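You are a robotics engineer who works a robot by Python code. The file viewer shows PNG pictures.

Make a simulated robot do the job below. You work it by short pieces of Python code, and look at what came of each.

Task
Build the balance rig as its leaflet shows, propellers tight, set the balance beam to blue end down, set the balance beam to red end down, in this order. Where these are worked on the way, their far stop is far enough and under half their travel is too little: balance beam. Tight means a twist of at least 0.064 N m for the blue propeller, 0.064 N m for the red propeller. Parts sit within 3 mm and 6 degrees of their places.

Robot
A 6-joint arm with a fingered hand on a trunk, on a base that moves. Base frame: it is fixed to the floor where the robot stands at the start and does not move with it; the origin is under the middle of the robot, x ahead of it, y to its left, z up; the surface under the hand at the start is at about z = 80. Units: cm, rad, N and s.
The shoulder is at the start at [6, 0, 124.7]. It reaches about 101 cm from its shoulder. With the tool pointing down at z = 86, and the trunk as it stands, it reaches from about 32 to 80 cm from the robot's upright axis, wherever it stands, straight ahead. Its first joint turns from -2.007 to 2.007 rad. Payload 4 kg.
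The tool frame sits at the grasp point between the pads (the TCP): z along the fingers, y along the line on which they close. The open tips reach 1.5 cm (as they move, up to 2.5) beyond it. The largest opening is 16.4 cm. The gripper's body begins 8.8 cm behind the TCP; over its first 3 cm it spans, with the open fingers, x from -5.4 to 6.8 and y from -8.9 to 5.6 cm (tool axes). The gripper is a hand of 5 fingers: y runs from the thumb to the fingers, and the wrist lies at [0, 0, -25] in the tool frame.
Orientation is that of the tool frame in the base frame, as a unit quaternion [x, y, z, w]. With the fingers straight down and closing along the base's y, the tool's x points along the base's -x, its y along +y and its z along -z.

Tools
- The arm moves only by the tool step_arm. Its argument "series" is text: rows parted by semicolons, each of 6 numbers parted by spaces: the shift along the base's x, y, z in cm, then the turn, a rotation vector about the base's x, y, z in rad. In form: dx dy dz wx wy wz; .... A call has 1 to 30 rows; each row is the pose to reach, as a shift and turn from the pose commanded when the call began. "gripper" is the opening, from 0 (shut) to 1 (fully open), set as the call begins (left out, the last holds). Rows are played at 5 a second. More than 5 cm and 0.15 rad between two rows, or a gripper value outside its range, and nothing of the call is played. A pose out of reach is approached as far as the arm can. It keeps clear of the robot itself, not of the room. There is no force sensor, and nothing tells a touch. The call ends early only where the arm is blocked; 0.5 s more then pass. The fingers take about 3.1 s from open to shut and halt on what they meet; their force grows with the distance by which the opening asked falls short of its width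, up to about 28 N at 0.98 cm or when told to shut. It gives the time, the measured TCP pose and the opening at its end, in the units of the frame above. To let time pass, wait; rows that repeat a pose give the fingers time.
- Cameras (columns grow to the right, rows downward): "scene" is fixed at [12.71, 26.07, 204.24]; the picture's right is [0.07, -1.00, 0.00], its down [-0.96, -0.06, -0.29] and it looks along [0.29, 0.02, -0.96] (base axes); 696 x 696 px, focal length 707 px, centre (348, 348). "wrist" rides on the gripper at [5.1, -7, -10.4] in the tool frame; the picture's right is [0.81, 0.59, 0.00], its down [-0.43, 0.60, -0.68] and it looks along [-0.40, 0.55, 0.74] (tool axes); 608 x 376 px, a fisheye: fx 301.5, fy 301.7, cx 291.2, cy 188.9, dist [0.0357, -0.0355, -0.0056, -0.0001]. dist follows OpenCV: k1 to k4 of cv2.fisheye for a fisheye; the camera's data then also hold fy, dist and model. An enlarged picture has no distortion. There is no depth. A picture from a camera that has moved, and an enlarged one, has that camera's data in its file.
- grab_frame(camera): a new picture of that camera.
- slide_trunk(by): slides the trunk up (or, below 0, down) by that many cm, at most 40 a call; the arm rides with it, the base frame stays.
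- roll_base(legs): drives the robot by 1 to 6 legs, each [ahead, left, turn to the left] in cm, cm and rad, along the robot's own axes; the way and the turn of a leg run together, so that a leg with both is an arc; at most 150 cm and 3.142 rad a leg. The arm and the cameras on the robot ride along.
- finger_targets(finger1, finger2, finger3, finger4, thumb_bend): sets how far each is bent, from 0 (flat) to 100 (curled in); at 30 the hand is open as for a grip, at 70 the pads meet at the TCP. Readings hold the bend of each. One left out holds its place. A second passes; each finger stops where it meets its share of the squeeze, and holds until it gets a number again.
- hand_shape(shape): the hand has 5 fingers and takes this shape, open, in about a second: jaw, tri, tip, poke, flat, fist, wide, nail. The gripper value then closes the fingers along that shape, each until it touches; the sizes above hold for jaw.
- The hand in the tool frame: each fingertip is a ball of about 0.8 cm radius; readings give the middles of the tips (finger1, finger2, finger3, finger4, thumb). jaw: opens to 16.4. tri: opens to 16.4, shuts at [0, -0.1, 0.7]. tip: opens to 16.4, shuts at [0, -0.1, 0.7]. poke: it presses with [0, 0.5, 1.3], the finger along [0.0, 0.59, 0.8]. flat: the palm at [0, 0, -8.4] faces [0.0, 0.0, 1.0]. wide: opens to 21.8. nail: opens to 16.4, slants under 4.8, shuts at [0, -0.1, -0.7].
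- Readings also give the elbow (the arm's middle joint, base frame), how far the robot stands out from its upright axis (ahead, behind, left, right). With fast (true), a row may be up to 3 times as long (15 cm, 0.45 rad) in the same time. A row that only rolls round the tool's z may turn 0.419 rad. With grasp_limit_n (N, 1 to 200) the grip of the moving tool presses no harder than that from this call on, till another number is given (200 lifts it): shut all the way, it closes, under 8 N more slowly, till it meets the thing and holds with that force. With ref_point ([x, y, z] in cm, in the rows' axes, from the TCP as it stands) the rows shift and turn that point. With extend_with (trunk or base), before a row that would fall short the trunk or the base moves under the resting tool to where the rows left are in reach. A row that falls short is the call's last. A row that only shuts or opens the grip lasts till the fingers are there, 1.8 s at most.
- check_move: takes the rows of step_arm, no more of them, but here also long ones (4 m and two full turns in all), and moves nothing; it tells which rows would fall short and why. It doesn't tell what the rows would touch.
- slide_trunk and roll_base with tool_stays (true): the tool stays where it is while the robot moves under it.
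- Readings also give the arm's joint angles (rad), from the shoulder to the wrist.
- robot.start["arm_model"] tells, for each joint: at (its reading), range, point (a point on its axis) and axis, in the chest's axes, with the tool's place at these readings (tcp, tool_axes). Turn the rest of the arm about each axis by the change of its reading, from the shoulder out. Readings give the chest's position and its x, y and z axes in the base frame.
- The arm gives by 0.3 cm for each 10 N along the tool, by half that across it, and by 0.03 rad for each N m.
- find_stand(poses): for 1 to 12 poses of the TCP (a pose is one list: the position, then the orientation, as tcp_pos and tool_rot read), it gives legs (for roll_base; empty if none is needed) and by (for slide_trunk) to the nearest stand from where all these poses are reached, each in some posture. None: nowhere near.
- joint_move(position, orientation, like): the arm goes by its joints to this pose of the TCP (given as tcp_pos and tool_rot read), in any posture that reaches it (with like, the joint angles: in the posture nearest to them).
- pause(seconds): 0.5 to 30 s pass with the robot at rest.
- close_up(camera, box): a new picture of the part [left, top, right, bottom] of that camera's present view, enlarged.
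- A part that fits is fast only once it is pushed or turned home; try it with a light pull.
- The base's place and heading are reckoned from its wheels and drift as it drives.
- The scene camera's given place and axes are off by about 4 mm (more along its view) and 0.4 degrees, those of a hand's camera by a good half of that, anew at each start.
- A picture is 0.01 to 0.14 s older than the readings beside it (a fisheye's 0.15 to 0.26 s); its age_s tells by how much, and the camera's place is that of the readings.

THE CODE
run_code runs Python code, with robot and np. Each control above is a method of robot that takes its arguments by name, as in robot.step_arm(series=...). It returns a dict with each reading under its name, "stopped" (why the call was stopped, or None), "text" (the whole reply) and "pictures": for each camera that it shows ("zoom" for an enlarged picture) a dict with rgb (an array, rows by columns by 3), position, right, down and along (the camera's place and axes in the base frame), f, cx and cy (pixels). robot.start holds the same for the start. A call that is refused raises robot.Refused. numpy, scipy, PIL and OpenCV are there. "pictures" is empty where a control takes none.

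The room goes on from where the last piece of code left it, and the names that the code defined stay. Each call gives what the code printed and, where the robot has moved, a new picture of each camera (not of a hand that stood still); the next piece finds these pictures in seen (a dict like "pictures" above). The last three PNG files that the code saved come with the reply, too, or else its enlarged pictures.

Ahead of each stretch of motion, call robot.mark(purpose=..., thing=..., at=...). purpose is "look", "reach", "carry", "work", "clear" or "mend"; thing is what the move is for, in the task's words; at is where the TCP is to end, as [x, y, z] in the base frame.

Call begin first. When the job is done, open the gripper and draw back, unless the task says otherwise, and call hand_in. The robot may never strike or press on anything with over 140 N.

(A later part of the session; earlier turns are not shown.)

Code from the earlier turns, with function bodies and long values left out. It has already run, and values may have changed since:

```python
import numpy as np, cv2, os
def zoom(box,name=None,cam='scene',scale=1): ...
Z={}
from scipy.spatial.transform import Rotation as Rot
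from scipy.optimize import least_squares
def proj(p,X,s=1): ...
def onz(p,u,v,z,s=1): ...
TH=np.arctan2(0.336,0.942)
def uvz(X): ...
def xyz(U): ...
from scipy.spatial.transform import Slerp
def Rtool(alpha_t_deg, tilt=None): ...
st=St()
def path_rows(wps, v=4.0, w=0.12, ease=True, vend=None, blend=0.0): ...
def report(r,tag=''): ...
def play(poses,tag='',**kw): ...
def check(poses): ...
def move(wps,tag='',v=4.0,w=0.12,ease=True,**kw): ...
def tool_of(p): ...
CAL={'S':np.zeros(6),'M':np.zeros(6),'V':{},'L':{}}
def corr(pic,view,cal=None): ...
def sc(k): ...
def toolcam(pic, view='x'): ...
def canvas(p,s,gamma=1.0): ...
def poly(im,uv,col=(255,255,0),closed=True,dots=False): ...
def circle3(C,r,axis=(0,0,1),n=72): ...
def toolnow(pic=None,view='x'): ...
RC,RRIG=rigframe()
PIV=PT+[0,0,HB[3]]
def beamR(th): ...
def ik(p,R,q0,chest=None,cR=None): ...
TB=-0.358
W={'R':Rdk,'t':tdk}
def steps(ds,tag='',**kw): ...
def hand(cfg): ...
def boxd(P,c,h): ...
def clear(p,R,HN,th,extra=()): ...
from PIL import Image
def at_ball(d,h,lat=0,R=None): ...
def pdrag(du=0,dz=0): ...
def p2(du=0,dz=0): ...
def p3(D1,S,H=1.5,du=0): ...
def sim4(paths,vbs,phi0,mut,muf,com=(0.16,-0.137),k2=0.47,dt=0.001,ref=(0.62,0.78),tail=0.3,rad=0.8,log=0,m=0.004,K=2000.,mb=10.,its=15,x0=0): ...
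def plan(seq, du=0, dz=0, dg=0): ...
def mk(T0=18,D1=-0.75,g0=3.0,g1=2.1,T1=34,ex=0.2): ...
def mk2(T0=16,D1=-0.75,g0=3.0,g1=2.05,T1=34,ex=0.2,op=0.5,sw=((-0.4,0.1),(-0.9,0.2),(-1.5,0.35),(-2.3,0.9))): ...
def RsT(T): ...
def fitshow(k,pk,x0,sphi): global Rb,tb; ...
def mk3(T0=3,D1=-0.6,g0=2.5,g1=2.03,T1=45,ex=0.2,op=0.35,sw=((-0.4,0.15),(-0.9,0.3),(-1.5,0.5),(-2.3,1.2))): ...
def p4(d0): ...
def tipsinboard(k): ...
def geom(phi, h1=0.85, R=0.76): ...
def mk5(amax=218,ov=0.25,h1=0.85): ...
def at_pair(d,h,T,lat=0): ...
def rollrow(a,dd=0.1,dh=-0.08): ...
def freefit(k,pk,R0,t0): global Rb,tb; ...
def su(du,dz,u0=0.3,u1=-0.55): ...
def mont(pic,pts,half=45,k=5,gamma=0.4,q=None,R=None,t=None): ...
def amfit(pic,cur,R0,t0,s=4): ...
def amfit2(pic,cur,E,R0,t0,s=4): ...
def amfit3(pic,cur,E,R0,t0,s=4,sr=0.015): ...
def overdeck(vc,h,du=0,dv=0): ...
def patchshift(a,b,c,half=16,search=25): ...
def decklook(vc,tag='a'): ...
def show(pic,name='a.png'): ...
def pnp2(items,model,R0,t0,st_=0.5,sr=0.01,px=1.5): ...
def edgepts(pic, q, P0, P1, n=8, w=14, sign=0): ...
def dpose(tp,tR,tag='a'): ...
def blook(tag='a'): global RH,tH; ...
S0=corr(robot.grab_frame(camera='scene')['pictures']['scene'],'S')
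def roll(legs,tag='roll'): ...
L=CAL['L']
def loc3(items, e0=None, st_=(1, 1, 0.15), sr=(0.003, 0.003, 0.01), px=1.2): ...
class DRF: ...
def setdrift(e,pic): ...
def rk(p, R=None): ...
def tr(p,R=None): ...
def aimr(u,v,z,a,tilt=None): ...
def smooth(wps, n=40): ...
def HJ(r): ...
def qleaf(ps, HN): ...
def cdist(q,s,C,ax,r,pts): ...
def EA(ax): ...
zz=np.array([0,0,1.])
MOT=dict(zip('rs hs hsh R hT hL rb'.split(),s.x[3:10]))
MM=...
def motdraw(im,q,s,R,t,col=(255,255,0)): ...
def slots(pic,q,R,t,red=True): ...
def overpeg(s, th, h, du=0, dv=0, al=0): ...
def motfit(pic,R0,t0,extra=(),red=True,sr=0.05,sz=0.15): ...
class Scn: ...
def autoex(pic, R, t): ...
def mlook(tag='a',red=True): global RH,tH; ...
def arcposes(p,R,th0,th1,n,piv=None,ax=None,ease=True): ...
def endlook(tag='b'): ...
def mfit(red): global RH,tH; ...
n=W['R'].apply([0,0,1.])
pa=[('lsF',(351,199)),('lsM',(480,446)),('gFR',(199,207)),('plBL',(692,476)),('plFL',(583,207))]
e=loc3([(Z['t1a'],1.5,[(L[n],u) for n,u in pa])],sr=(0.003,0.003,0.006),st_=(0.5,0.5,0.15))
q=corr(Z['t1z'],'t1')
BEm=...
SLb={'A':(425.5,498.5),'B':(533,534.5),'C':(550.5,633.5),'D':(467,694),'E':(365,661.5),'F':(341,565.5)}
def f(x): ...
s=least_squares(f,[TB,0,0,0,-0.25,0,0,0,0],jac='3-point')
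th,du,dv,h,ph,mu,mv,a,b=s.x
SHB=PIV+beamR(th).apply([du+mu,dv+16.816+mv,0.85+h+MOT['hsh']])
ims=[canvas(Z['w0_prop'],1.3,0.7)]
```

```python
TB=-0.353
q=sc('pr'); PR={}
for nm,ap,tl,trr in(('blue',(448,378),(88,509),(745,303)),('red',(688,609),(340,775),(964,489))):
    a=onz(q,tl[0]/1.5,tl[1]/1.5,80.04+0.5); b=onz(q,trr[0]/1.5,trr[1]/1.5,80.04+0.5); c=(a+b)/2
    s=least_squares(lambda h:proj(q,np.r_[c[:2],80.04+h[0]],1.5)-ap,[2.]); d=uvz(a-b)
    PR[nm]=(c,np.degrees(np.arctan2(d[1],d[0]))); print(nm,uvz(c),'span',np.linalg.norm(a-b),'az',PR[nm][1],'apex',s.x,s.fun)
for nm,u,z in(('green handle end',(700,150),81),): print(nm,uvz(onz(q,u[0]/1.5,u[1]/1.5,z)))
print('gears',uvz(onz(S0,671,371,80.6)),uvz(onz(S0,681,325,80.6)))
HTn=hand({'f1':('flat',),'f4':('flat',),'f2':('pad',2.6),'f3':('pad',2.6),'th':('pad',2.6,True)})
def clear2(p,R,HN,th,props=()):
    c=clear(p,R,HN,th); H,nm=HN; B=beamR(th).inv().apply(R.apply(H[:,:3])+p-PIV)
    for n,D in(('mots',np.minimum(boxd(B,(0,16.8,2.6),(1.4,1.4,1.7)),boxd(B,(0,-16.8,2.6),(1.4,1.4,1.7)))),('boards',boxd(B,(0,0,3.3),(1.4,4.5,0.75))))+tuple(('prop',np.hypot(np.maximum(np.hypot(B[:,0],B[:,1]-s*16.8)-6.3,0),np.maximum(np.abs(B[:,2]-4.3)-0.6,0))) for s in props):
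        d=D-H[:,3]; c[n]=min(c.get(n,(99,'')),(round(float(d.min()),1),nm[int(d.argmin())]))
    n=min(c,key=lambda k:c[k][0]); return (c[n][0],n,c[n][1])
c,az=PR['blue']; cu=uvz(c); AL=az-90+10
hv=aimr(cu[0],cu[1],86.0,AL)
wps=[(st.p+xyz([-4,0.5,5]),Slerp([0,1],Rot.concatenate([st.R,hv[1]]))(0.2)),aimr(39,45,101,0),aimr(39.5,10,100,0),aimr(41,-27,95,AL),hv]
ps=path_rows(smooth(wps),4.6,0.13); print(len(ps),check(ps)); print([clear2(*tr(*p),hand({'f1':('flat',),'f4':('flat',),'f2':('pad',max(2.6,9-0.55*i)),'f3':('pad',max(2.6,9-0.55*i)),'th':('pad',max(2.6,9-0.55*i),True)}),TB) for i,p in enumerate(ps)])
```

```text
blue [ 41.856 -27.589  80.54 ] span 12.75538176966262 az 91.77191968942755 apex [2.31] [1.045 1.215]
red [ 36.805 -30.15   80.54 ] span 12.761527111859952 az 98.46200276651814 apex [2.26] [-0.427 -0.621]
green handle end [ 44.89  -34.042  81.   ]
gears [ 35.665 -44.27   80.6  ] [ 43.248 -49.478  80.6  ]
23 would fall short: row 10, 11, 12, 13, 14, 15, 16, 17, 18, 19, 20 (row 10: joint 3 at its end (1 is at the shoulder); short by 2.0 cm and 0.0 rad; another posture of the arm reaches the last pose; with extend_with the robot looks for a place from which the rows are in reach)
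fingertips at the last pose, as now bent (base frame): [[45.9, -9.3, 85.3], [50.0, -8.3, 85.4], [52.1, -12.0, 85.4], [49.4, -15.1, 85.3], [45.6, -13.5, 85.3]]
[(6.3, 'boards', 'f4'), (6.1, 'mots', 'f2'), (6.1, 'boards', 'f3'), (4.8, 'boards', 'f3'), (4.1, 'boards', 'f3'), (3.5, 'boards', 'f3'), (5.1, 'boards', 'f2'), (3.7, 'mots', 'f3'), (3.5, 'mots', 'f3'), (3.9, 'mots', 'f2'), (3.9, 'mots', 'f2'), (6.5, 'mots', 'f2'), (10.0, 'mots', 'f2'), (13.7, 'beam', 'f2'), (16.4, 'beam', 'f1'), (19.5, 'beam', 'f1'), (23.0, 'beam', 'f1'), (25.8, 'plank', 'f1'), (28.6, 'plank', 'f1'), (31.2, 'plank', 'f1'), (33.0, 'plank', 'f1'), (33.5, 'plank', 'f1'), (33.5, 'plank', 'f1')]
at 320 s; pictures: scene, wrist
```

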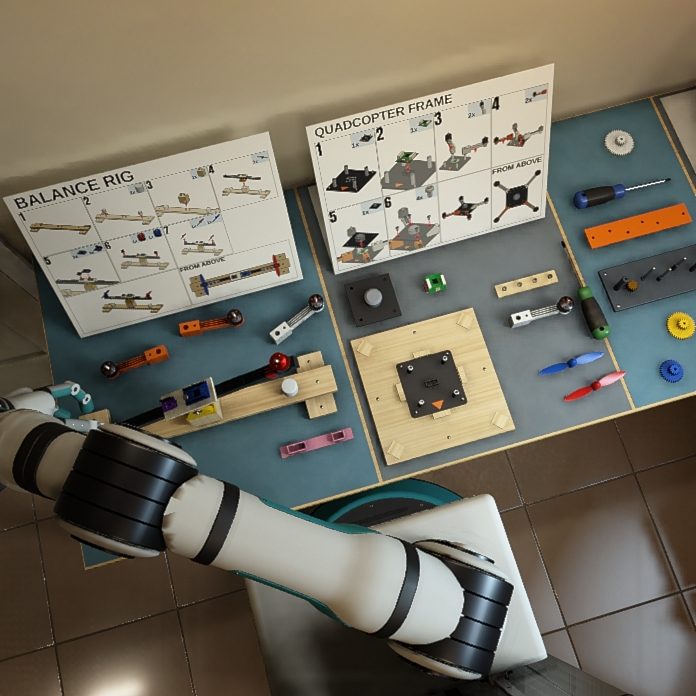

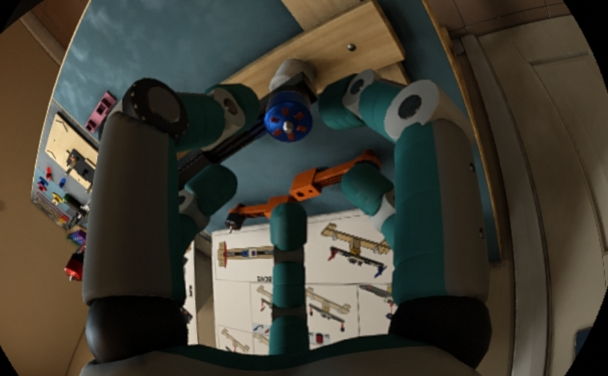

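```python
def HT3(r): return hand({'f1':('flat',),'f4':('flat',),'f2':('pad',r),'f3':('pad',r),'th':('pad',r,True)})
wps=[(st.p+xyz([-1.5,0,6]),Slerp([0,1],Rot.concatenate([st.R,hv[1]]))(0.2)),aimr(46,40,107,0),aimr(46,8,108,0),aimr(42.5,-26,96,AL),hv]
ps=path_rows(smooth(wps),4.6,0.13); print(len(ps),check(ps)); print([clear2(*tr(*p),HT3(max(2.6,9-0.55*i)),TB) for i,p in enumerate(ps)])
```

```text
24 every row is in reach
fingertips at the last pose, as now bent (base frame): [[45.9, -9.3, 85.3], [50.0, -8.3, 85.4], [52.1, -12.0, 85.4], [49.4, -15.1, 85.3], [45.6, -13.5, 85.3]]
[(6.2, 'boards', 'f4'), (7.5, 'mots', 'f2'), (7.9, 'boards', 'f3'), (7.8, 'boards', 'f3'), (7.3, 'boards', 'f3'), (6.9, 'boards', 'f3'), (6.9, 'mots', 'f3'), (4.5, 'mots', 'f3'), (3.3, 'mots', 'f3'), (3.6, 'mots', 'f2'), (4.0, 'mots', 'f2'), (7.1, 'mots', 'f2'), (8.1, 'mots', 'f1'), (10.1, 'mots', 'f1'), (13.3, 'mots', 'f1'), (16.7, 'mots', 'f1'), (20.3, 'beam', 'f1'), (23.9, 'beam', 'f1'), (27.6, 'plank', 'f1'), (29.7, 'plank', 'f1'), (31.5, 'plank', 'f1'), (32.8, 'plank', 'f1'), (33.4, 'plank', 'f1'), (33.5, 'plank', 'f1')]
at 320 s; pictures: scene, wrist
```

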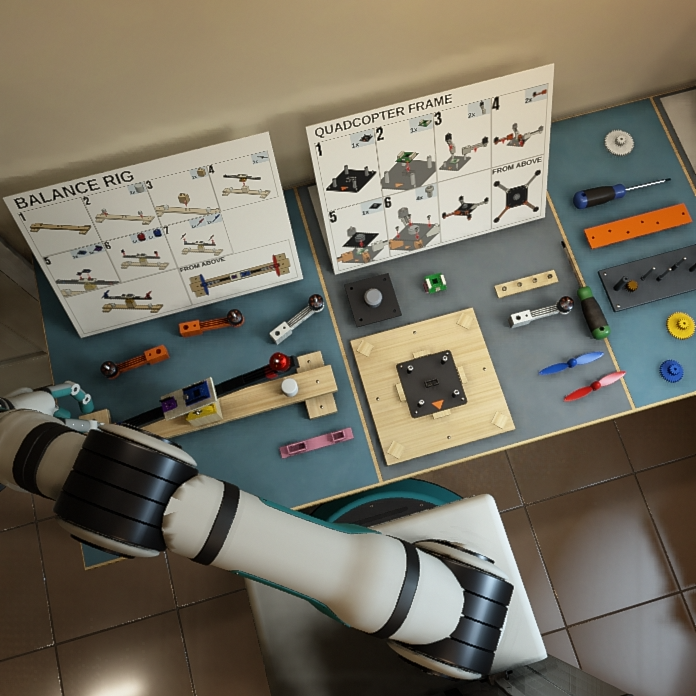

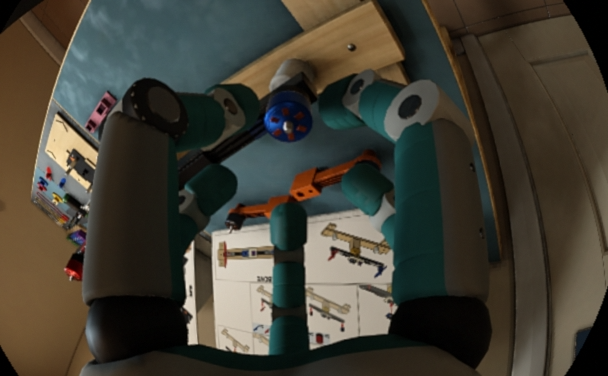

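```python
setdrift(np.r_[xyz([-0.355,0.02,0]),0,0,0.005],Z['t1'])
hv=aimr(cu[0],cu[1],86.0,AL); wps[-1]=hv
robot.mark(purpose='reach',thing='blue propeller',at=[float(x) for x in aimr(cu[0],cu[1],81.75,AL)[0]])
ps=path_rows(smooth(wps),4.6,0.13)
r=robot.hand_shape(shape='tri'); report(r,'tri')
r=play(ps,'hover',gripper=0.22); print(r['fingertips'],r['joint angles'])
Z['u1']=robot.grab_frame(camera='wrist')['pictures']['wrist']
Z['u1z']=zoom([245,75,335,165],cam='wrist'); Image.fromarray(canvas(Z['u1z'],1.5,0.6)).save('a.png')
Z['u1w']=zoom([150,0,430,260],cam='wrist'); Image.fromarray(canvas(Z['u1w'],1.6,0.6)).save('b.png')
```

```text
tri t 321.3 stopped None uvz [50.759 56.076 94.51 ] err(uvz) [-0.14   0.103  0.184] rot err [-0.003  0.002  0.009] open 15.88
hover t 327.1 stopped None uvz [ 41.779 -27.324  86.11 ] err(uvz) [-0.044  0.241  0.26 ] rot err [0.    0.    0.006] open 3.59
[[11.26, -3.7, -1.13], [1.55, 2.11, 0.74], [-1.57, 2.07, 0.59], [-11.31, -3.77, -1.07], [0.01, -2.59, 0.6]] [0.934, 0.801, 0.0, 1.915, -0.003, 0.426, -1.131]
at 327 s; pictures: scene, wrist, a.png, b.png
```

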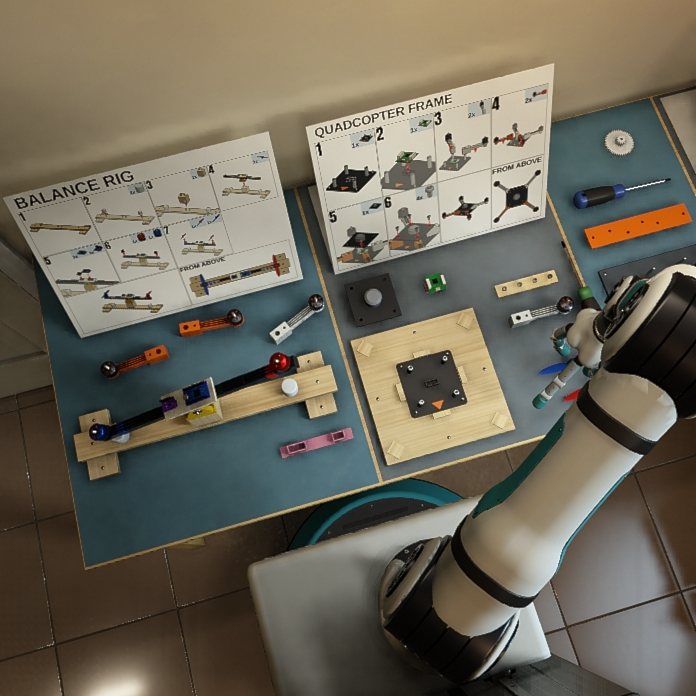

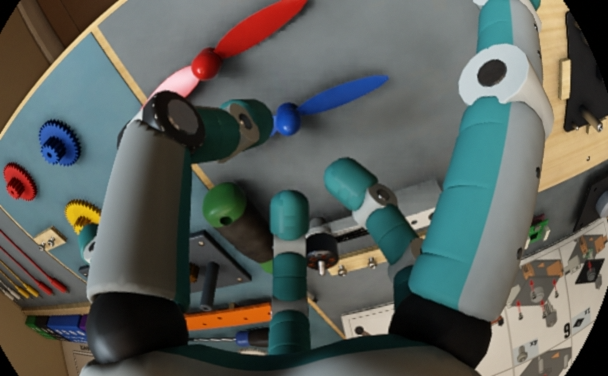

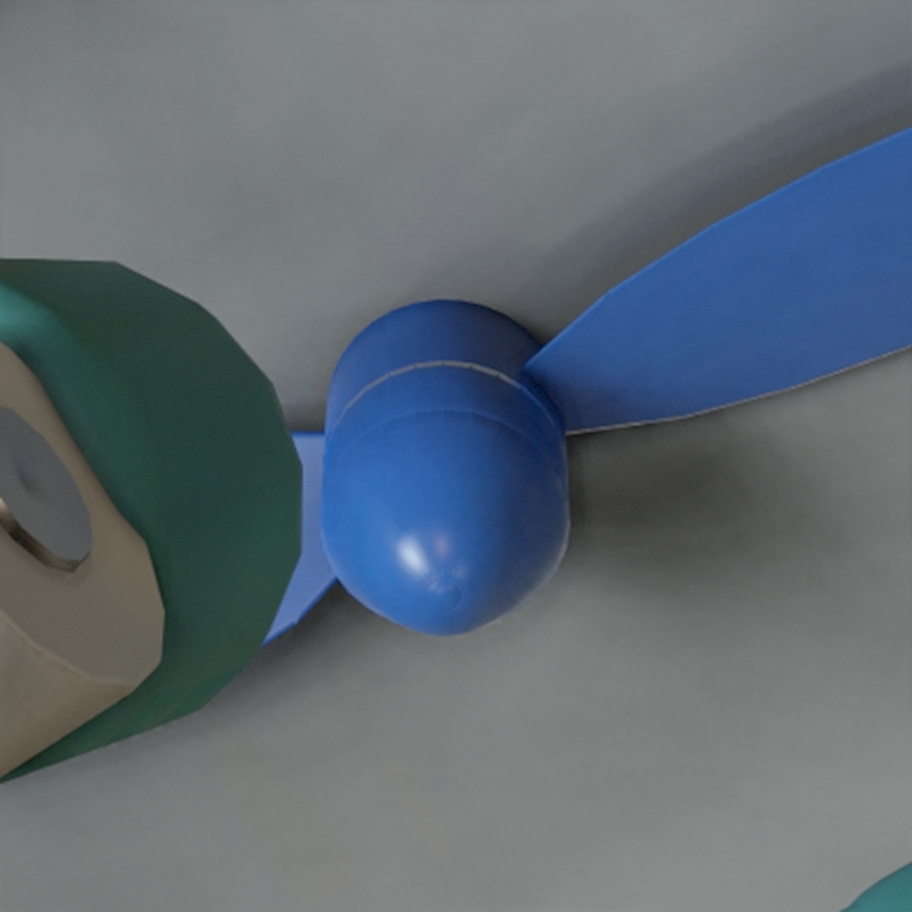

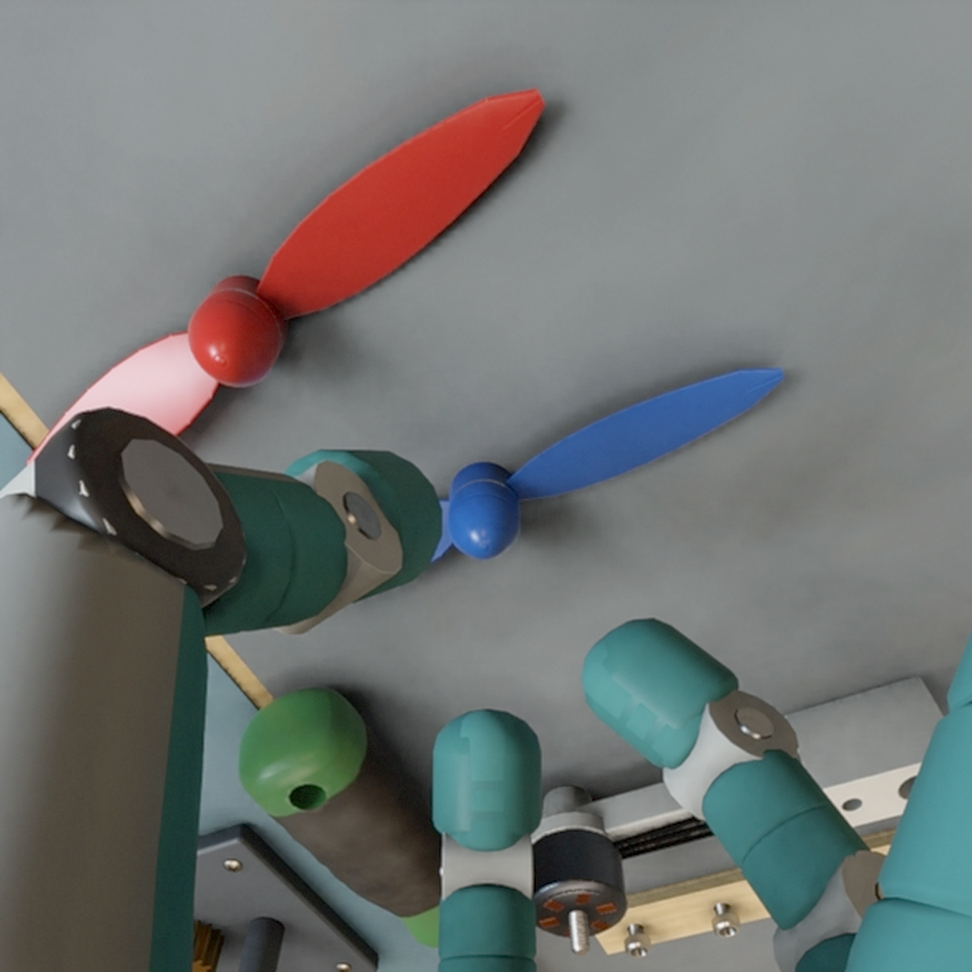

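```python
q=corr(Z['u1z'],'x'); qw=corr(Z['u1w'],'x')
def f(x):
    C=np.r_[x[:2],80.04]; R,h1,h2,ha=x[2:6]
    return np.r_[cdist(q,1.5,C,zz,R,[(443,299),(380,318),(510,318),(335,372)]),cdist(q,1.5,C+[0,0,h1],zz,R,[(443,361),(380,380),(510,377),(338,420),(555,412)]),cdist(q,1.5,C+[0,0,h2],zz,R,[(445,410),(380,422),(510,423),(321,510),(571,518)]),proj(q,C+[0,0,ha],1.5)-[443,596]]
s=least_squares(f,np.r_[rk(c)[:2],0.8,0.8,1.3,2.3],jac='3-point'); print(uvz(np.r_[s.x[:2],0]),s.x[2:],s.fun.round(1),uvz(rk(c)))
PC=np.r_[s.x[:2],80.04]; PP=dict(R=s.x[2],h1=s.x[3],h2=s.x[4],ha=s.x[5])
for nm,qq,u,sc_ in(('rootH',q,(523,369),1.5),('rootL',q,(567,434),1.5),('kinkH',q,(608,292),1.5),('kinkL',q,(680,416),1.5),('tip',qw,(783,374),1.6)):
    print(nm,[uvz(onz(qq,u[0]/sc_,u[1]/sc_,80.04+z)-PC).round(2).tolist() for z in(0.1,0.4,0.7,0.9)])
tp,tR=tool_of(Z['u1z']); print('tool',uvz(tp),'cmd',uvz(st.p))
```

```text
[ 41.92  -27.516   0.   ] [0.752 0.787 1.362 2.182] [ 0.9  0.5 -1.6  0.2 -0.2 -1.7 -0.2 -0.6  3.9 -2.1  1.8  0.6 -0.5 -1.   2.1  0. ] [ 41.792 -27.565  80.54 ]
rootH [[-0.12, 0.57, 0.1], [-0.26, 0.63, 0.4], [-0.4, 0.69, 0.7], [-0.5, 0.73, 0.9]]
rootL [[0.41, 0.65, 0.1], [0.25, 0.7, 0.4], [0.1, 0.76, 0.7], [-0.0, 0.8, 0.9]]
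kinkH [[-0.37, 1.25, 0.1], [-0.51, 1.29, 0.4], [-0.65, 1.34, 0.7], [-0.74, 1.37, 0.9]]
kinkL [[0.59, 1.34, 0.1], [0.43, 1.39, 0.4], [0.27, 1.43, 0.7], [0.17, 1.46, 0.9]]
tip [[-0.02, 6.38, 0.1], [-0.16, 6.33, 0.4], [-0.31, 6.28, 0.7], [-0.41, 6.25, 0.9]]
tool [ 41.847 -27.391  86.052] cmd [ 41.822 -27.565  85.85 ]
at 327 s; pictures: none, as the robot has not moved
```

```python
r=move([(xyz([41.93,-27.68,81.80]),st.R)],'down',v=1.4,gripper=0.19); print(r['fingertips'])
def propdraw(im,q,s,R,t,col=(255,255,0)):
    ax=R.apply([0,0,1.])
    for h,r_ in((0,PP['R']),(PP['h1'],PP['R']),(PP['h2'],PP['R']),(PP['ha'],0.1)): poly(im,proj(q,circle3(t+ax*h,r_,ax),s),col)
    for P in ([0,6.36,0.42],[0,-6.36,0.42],[-0.38,0.66,0.68],[-0.63,1.33,0.7]):
        u=proj(q,R.apply(P)+t,s); cv2.circle(im,(int(round(u[0])),int(round(u[1]))),4,col,1)
RP=Rot.from_rotvec([0,0,TH+np.radians(PR['blue'][1]-90)-0.005])
Z['u2z']=zoom([245,120,335,210],cam='wrist'); im=canvas(Z['u2z'],1.5,0.6); propdraw(im,corr(Z['u2z'],'x'),1.5,RP,PC); Image.fromarray(im).save('a.png')
```

```text
down t 328.6 stopped None uvz [ 42.184 -27.585  82.09 ] err(uvz) [0.254 0.095 0.29 ] rot err [0.    0.    0.006] open 3.02
[[11.25, -3.65, -0.98], [1.15, 1.69, 0.58], [-1.27, 1.81, 0.61], [-10.95, -3.54, -0.75], [0.04, -2.29, 0.66]]
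at 329 s; pictures: scene, wrist, a.png
```

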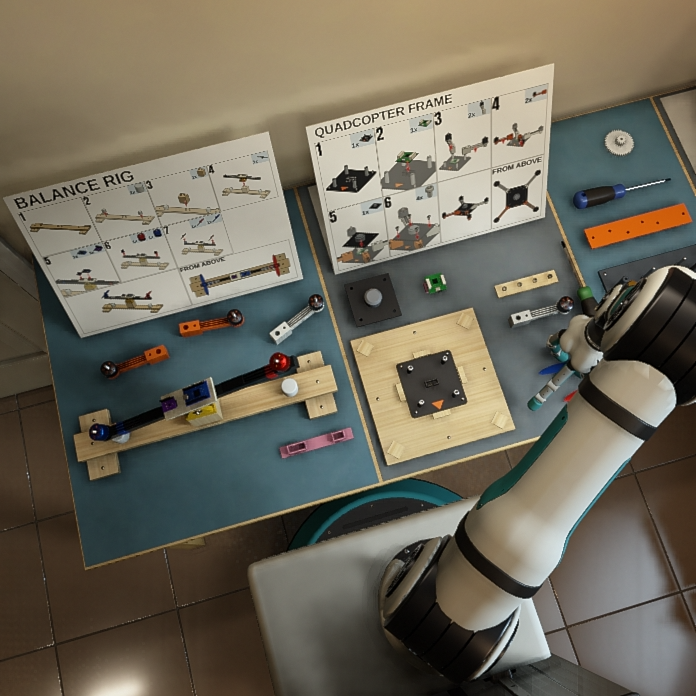

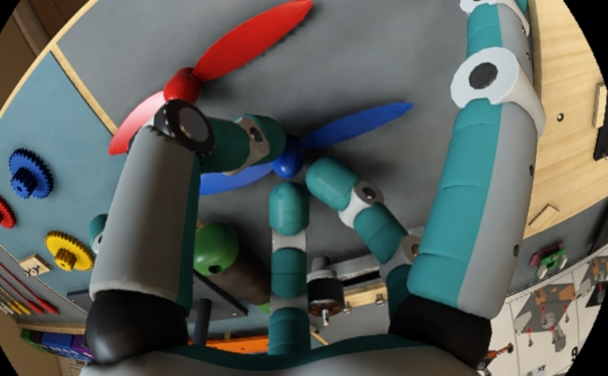

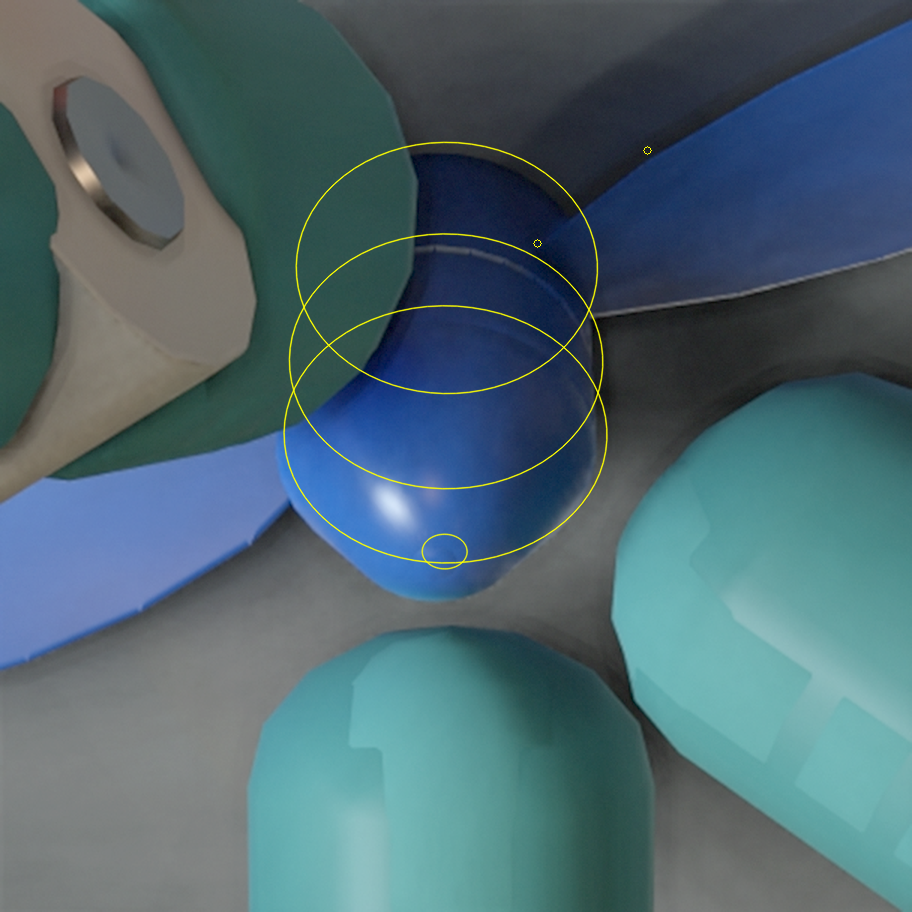

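```python
play([(st.p+xyz([-0.25,0.0,-0.12]),st.R)],'centre')
r=play([(st.p,st.R)]*7,'close',gripper=0.0,grasp_limit_n=14); print(r['fingertips'],r['bend'])
Z['u3z']=zoom([245,120,335,210],cam='wrist'); im=canvas(Z['u3z'],1.5,0.6); propdraw(im,corr(Z['u3z'],'x'),1.5,RP,PC); Image.fromarray(im).save('a.png')
Z['u3w']=zoom([180,60,430,230],cam='wrist'); im=canvas(Z['u3w'],1.6,0.6); propdraw(im,corr(Z['u3w'],'x'),1.6,RP,PC); Image.fromarray(im).save('b.png')
```

```text
centre t 329.2 stopped None uvz [ 41.721 -27.516  81.94 ] err(uvz) [0.041 0.164 0.26 ] rot err [0.    0.    0.006] open 3.1
close t 331.8 stopped None uvz [ 41.74  -27.522  81.95 ] err(uvz) [0.06  0.158 0.27 ] rot err [0.    0.    0.006] open 1.07
[[9.95, -3.18, 0.05], [0.78, 1.1, 0.61], [-0.84, 1.11, 0.53], [-8.99, -2.87, 0.52], [-0.05, -1.22, 0.58]] [17.0, 68.0, 68.0, 26.0, 68.0]
at 332 s; pictures: scene, wrist, a.png, b.png
```

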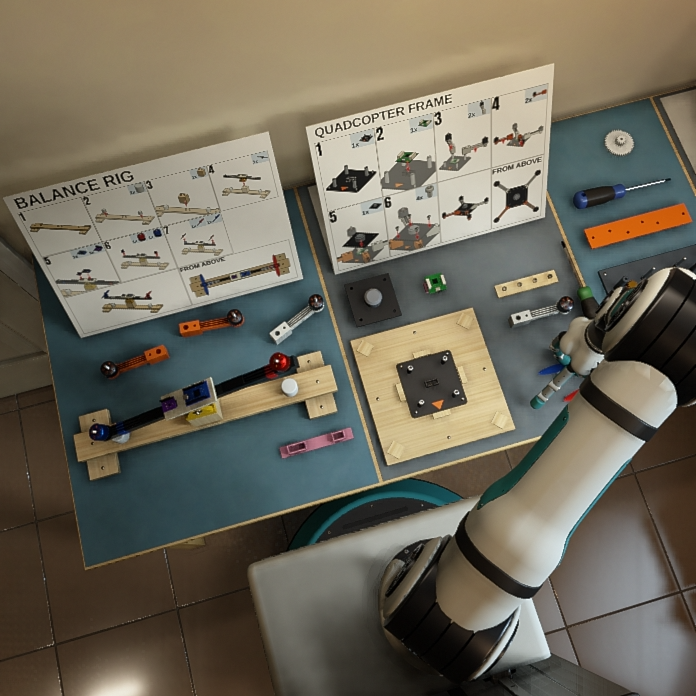

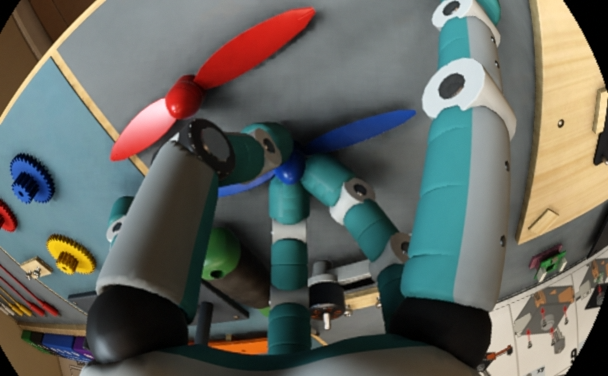

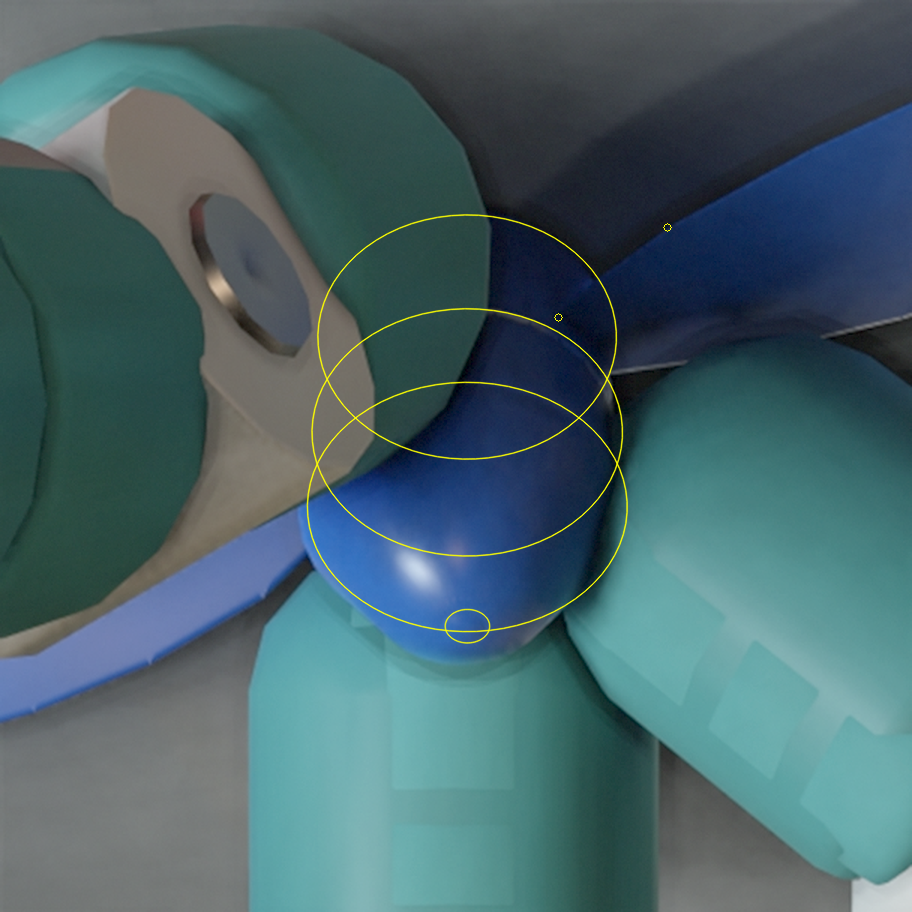

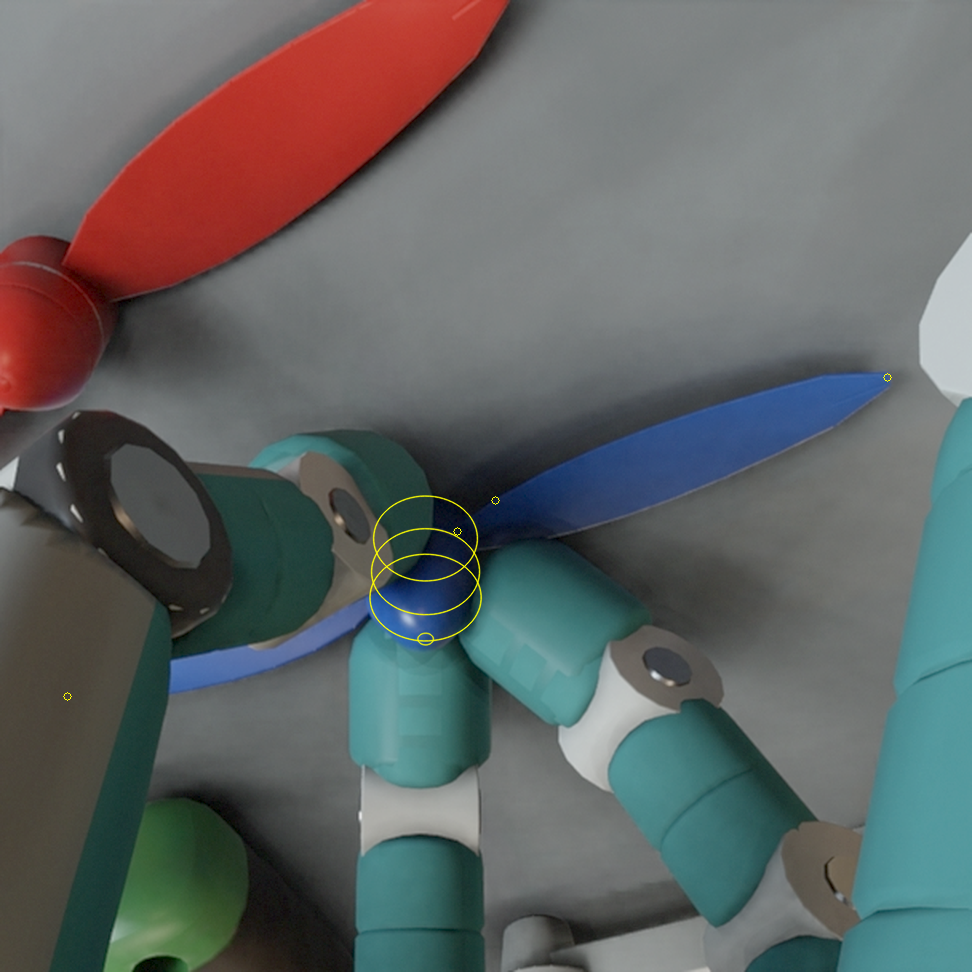

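```python
q=corr(Z['u3z'],'x'); qw=corr(Z['u3w'],'x')
def f(x):
    C=PC+x[:3]; R=Rot.from_rotvec([0,0,x[3]])*RP
    return np.r_[cdist(q,1.5,C+[0,0,PP['h1']],zz,PP['R'],[(500,314),(545,325),(605,385)]),cdist(q,1.5,C+[0,0,PP['h2']],zz,PP['R'],[(298,515),(616,470)]),cdist(q,1.5,C,zz,PP['R'],[(495,208)])/3,(proj(qw,R.apply([0,6.36,0.42])+C,1.6)-[888,378]),x[2]/0.1*2]
s=least_squares(f,np.zeros(4),jac='3-point'); print(s.x,s.fun.round(1))
tp,tR=tool_of(Z['u3z']); RH=tR.inv()*Rot.from_rotvec([0,0,s.x[3]])*RP; tH=tR.inv().apply(PC+s.x[:3]-tp); print('tH',tH,RH.apply([0,0,1.]),RH.apply([0,1.,0]))
def overshaft(SH,th,h,al):
    Rt=beamR(th)*RRIG.inv()*Rtool(al); ax=Rt.apply(RH.apply([0,0,1.])); n=beamR(th).apply([0,0,1.]); Rt=Rot.from_rotvec(np.cross(ax,n))*Rt
    return SH+n*h-Rt.apply(tH)-xyz([0,0.08,0.15]),Rt
AS=215
hv=rk(*overshaft(SHB,TB,2.2,AS)); hv2=rk(*overshaft(SHB,TB,8,AS))
wps=[(st.p+[0,0,8],st.R),aimr(44,-20,102,40),aimr(46.5,8,111,90),aimr(47,40,109,170),hv2,hv]
ps=[(st.p+[0,0,0.6],st.R)]+path_rows(smooth(wps,60),4.4,0.145); print(len(ps),check(ps))
HP=hand({'f1':('pad',10),'f4':('pad',9),'f2':('pad',1.4),'f3':('pad',1.4),'th':('pad',1.3,True)})
HP=(np.vstack([HP[0],[list(RH.apply([0,y,0.4])+tH)+[0.85] for y in np.linspace(-6,6,9)]]),HP[1]+['prop']*9)
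print([clear2(*tr(*p),HP,TB) for p in ps])
def joints(ps):
    r_=st.last; ch=np.array(r_['chest position']); cR=Rot.from_matrix(np.array(r_['chest axes']).T); q=np.array(r_['joint angles']); out=[]
    for p,R in ps: q,e=ik(p,R,q,ch,cR); out.append(q)
    return np.array(out)
print(joints(ps)[::3].round(2),joints(ps)[-1].round(2))
```

```text
[-0.062 -0.026  0.074 -0.005] [-2.9  1.7 -0.2  1.6  1.7  2.6  0.3 -0.1  1.5]
tH [-0.02   0.053  1.788] [ 0.    -0.001 -1.   ] [ 0.983  0.184 -0.   ]
33 would fall short: row 15, 16, 17 (row 15: joint 6 at its end (1 is at the shoulder); short by 0.8 cm and 0.75 rad; another posture of the arm reaches the last pose; with extend_with the robot looks for a place from which the rows are in reach)
fingertips at the last pose, as now bent (base frame): [[38.8, 67.2, 96.4], [29.1, 68.5, 94.2], [27.8, 69.3, 93.8], [23.6, 76.8, 90.8], [29.8, 70.7, 93.6]]
[(33.2, 'feet', 'f1'), (33.2, 'feet', 'f1'), (33.2, 'plank', 'f1'), (33.1, 'plank', 'f1'), (34.0, 'plank', 'f1'), (34.1, 'plank', 'prop'), (32.8, 'plank', 'prop'), (31.4, 'plank', 'prop'), (28.9, 'beam', 'f2'), (26.0, 'beam', 'f2'), (23.0, 'mots', 'f2'), (19.9, 'mots', 'f2'), (17.1, 'mots', 'f2'), (13.5, 'mots', 'f3'), (10.7, 'mots', 'f3'), (8.7, 'mots', 'f3'), (6.5, 'mots', 'prop'), (5.2, 'mots', 'prop'), (5.3, 'mots', 'prop'), (6.3, 'mots', 'prop'), (7.2, 'mots', 'prop'), (6.1, 'mots', 'f1'), (5.6, 'mots', 'f1'), (5.7, 'mots', 'f1'), (7.2, 'mots', 'f1'), (7.8, 'boards', 'f1'), (7.9, 'boards', 'prop'), (7.8, 'boards', 'prop'), (7.6, 'boards', 'prop'), (7.2, 'mots', 'prop'), (5.5, 'mots', 'prop'), (3.0, 'mots', 'prop'), (1.6, 'mots', 'prop')]
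[[ 0.94  0.9   0.    1.87 -0.    0.37 -1.13]
 [ 0.91  0.68  0.    1.97 -0.    0.49 -1.12]
 [ 0.79  0.4   0.    2.13 -0.    0.62 -1.41]
 [ 0.58  0.16  0.    2.29 -0.    0.69 -1.59]
 [ 0.25 -0.01  0.    2.39 -0.    0.77 -1.65]
 [-0.06 -0.05  0.    2.39 -0.    0.81 -1.73]
 [-0.32  0.01  0.    2.32 -0.    0.81 -1.89]
 [-0.54  0.13  0.    2.21 -0.    0.81 -2.09]
 [-0.71  0.32  0.    2.01 -0.03  0.86 -2.32]
 [-0.87  0.65  0.    1.6  -0.13  1.07 -2.49]
 [-0.95  0.93  0.    1.28 -0.21  1.23 -2.69]] [-0.95  1.    0.    1.25 -0.22  1.18 -2.68]
at 332 s; pictures: scene, wrist
```

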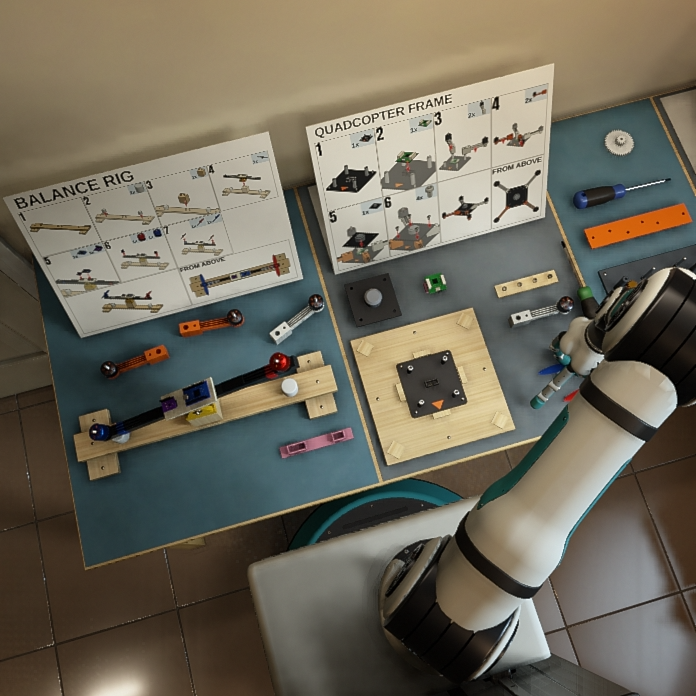

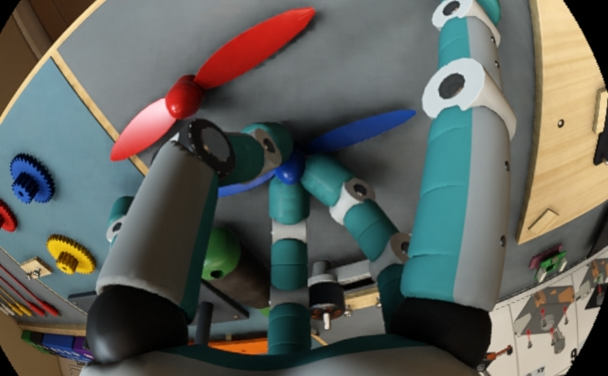

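```python
robot.mark(purpose='carry',thing='blue propeller',at=[float(x) for x in rk(overshaft(SHB,TB,-0.3,AS)[0])])
r=play(ps,'carry'); print(r['fingertips'],r['bend'],r['joint angles'])
Z['v1']=robot.grab_frame(camera='wrist')['pictures']['wrist']
Z['v1z']=zoom([235,85,345,195],cam='wrist'); im=canvas(Z['v1z'],1.5,0.55); propdraw(im,toolcam(Z['v1z']),1.5,RH,tH); Image.fromarray(im).save('a.png')
Z['v1w']=zoom([180,0,430,230],cam='wrist'); im=canvas(Z['v1w'],1.6,0.6); propdraw(im,toolcam(Z['v1w']),1.6,RH,tH); Image.fromarray(im).save('b.png')
```

```text
carry t 336.5 stopped None uvz [ 47.025  16.586 109.91 ] err(uvz) [ 0.262 -0.002 -0.101] rot err [0.    0.    0.009] open 1.07
carry t 340.7 stopped None uvz [50.7   56.267 94.01 ] err(uvz) [-0.159  0.261 -0.189] rot err [0.008 0.006 0.002] open 1.06
[[9.95, -3.18, 0.05], [0.78, 1.1, 0.61], [-0.84, 1.11, 0.53], [-8.96, -2.95, 0.47], [-0.05, -1.22, 0.58]] [17.0, 68.0, 68.0, 27.0, 68.0] [-0.948, 0.984, 0.0, 1.286, -0.211, 1.161, -2.688]
at 341 s; pictures: scene, wrist, a.png, b.png
```

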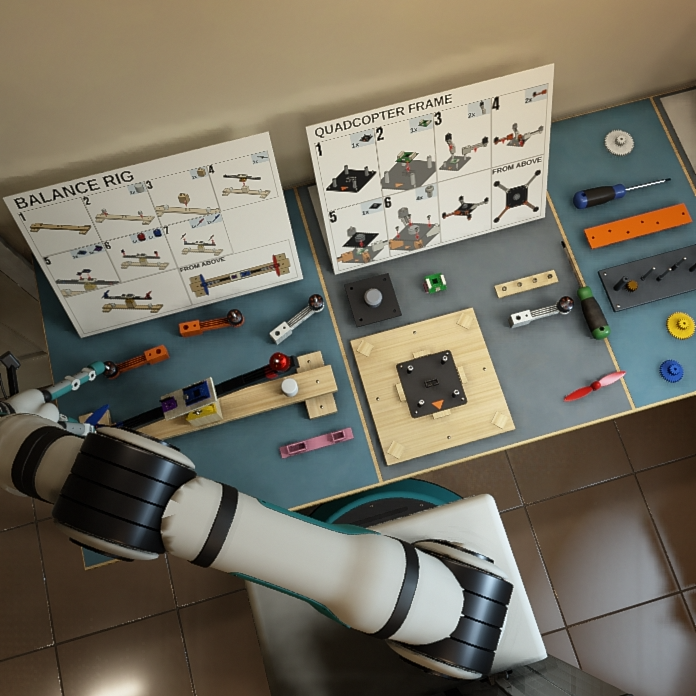

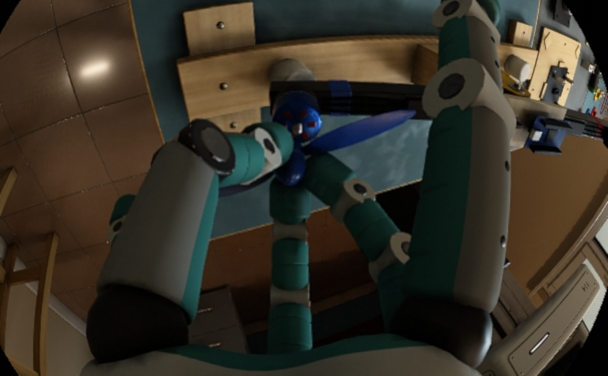

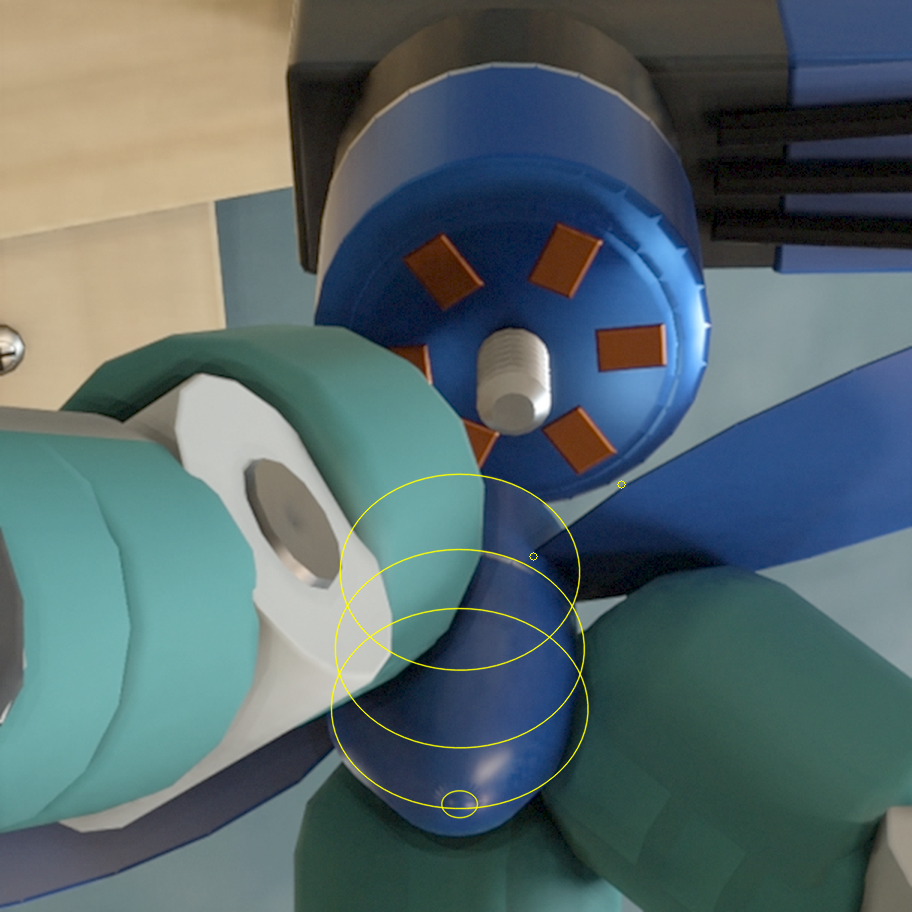

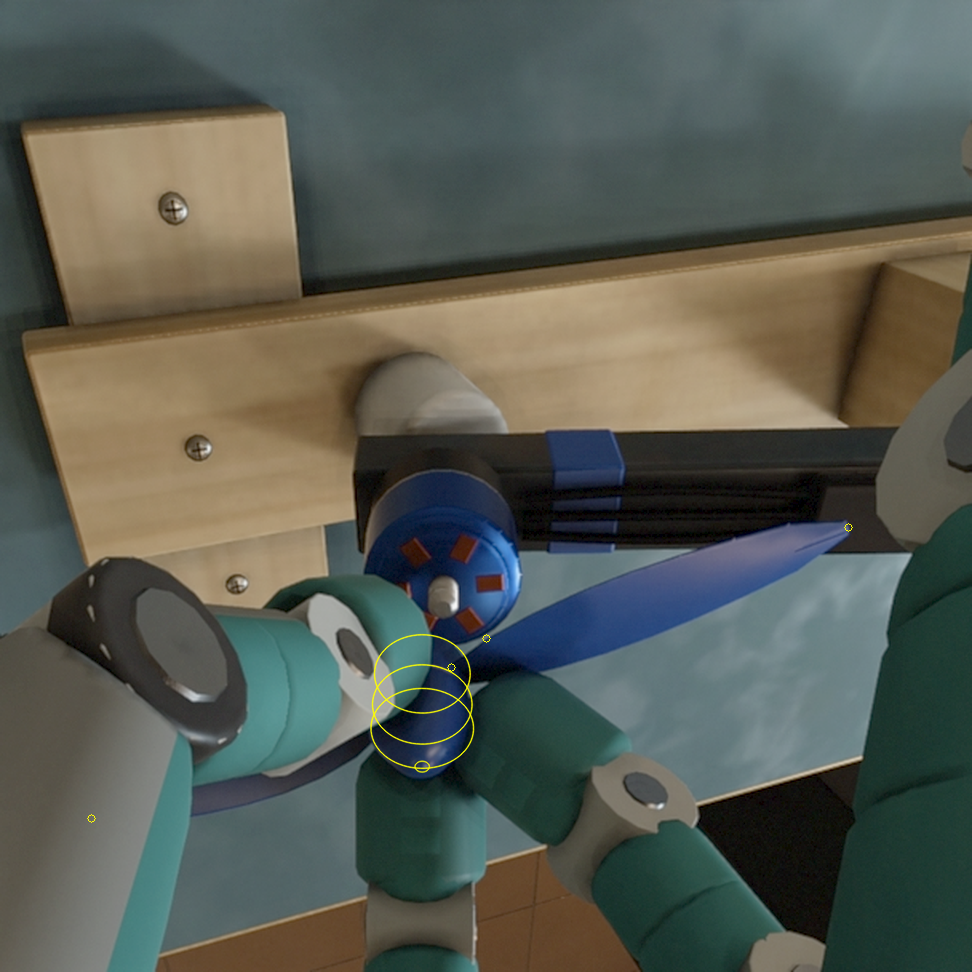

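```python
e=loc3([(Z['v1w'],1.6,[(L['lsB'],(174,208)),(L['lsM'],(198,449)),(L['lsF'],(236,584)),(L['plBL'],(24,352))])],sr=(0.004,0.004,0.006),st_=(0.5,0.5,0.15)); CAL['V']['v1']=e
q=toolcam(Z['v1z']); tp,tR=toolnow(Z['v1z'],'v1')
Rm0=tR.inv()*beamR(TB)*Rot.from_rotvec([0,0,-0.235]); tm0=tR.inv().apply(SHB-beamR(TB).apply([0,0,MOT['hsh']])-tp); print('predicted',tm0)
print({k:proj(q,Rm0.apply(MM[k])+tm0,1.5).round(0).tolist() for k in MM})
Rm,tm=motfit(Z['v1z'],Rm0,tm0,[('S',(516,412),1.5),('L',(512,65),1.5),('L',(410,92),1.5),('L',(610,86),1.5),('L',(340,165),1.5),('B',(510,10),1.5)],red=False,sr=0.006,sz=0.1)
def huboff(Rm,tm,tR):
    Rb=tR.inv()*DRF.R.inv()*W['R']; sh=tm+Rm.apply(MM['S'])
    o=Rb.inv().apply(tH-sh); a=Rb.inv().apply(RH.apply([0,0,1.]))-Rb.inv().apply(Rm.apply([0,0,1.])); print('HUB off',o,'tilt',a); return o,a
W['R']=beamR(TB); o,a=huboff(Rm,tm,tool_of(Z['v1z'])[1])
im=canvas(Z['v1z'],1.5,0.55); motdraw(im,q,1.5,Rm,tm); Image.fromarray(im).save('a.png')
p=zoom([289,121,305,141],cam='wrist'); Image.fromarray(canvas(p,1.2,0.8)).save('b.png')
```

```text
loc [-0.485 -0.015 -0.036] [ 0.003 -0.     0.008] res [-2.3 -2.2  0.7  0.1 -1.5 -0.1  5.7  2.4] sd [0.064 0.068 0.119 0.005 0.004 0.008]
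predicted [0.411 0.097 7.163]
{'A': [458.0, 421.0], 'B': [391.0, 337.0], 'C': [440.0, 240.0], 'D': [562.0, 231.0], 'E': [627.0, 321.0], 'F': [573.0, 413.0], 'S': [509.0, 382.0]}
motor ['C', 'D', 'E', 'F'] t [0.35  0.2   6.964] axis [-0.002 -0.005 -1.   ] res [ 0.9 -0.6  0.9  0.3  0.1  0.6 -1.  -0.2 -1.3 -0.5 -1.2 -0.1  2.7  1.5 -1.5] sd [0.019 0.006 0.04  0.004 0.004 0.004]
HUB off [-0.098  0.357  1.742] tilt [-0.002 -0.004 -0.   ]
at 341 s; pictures: a.png, b.png
```

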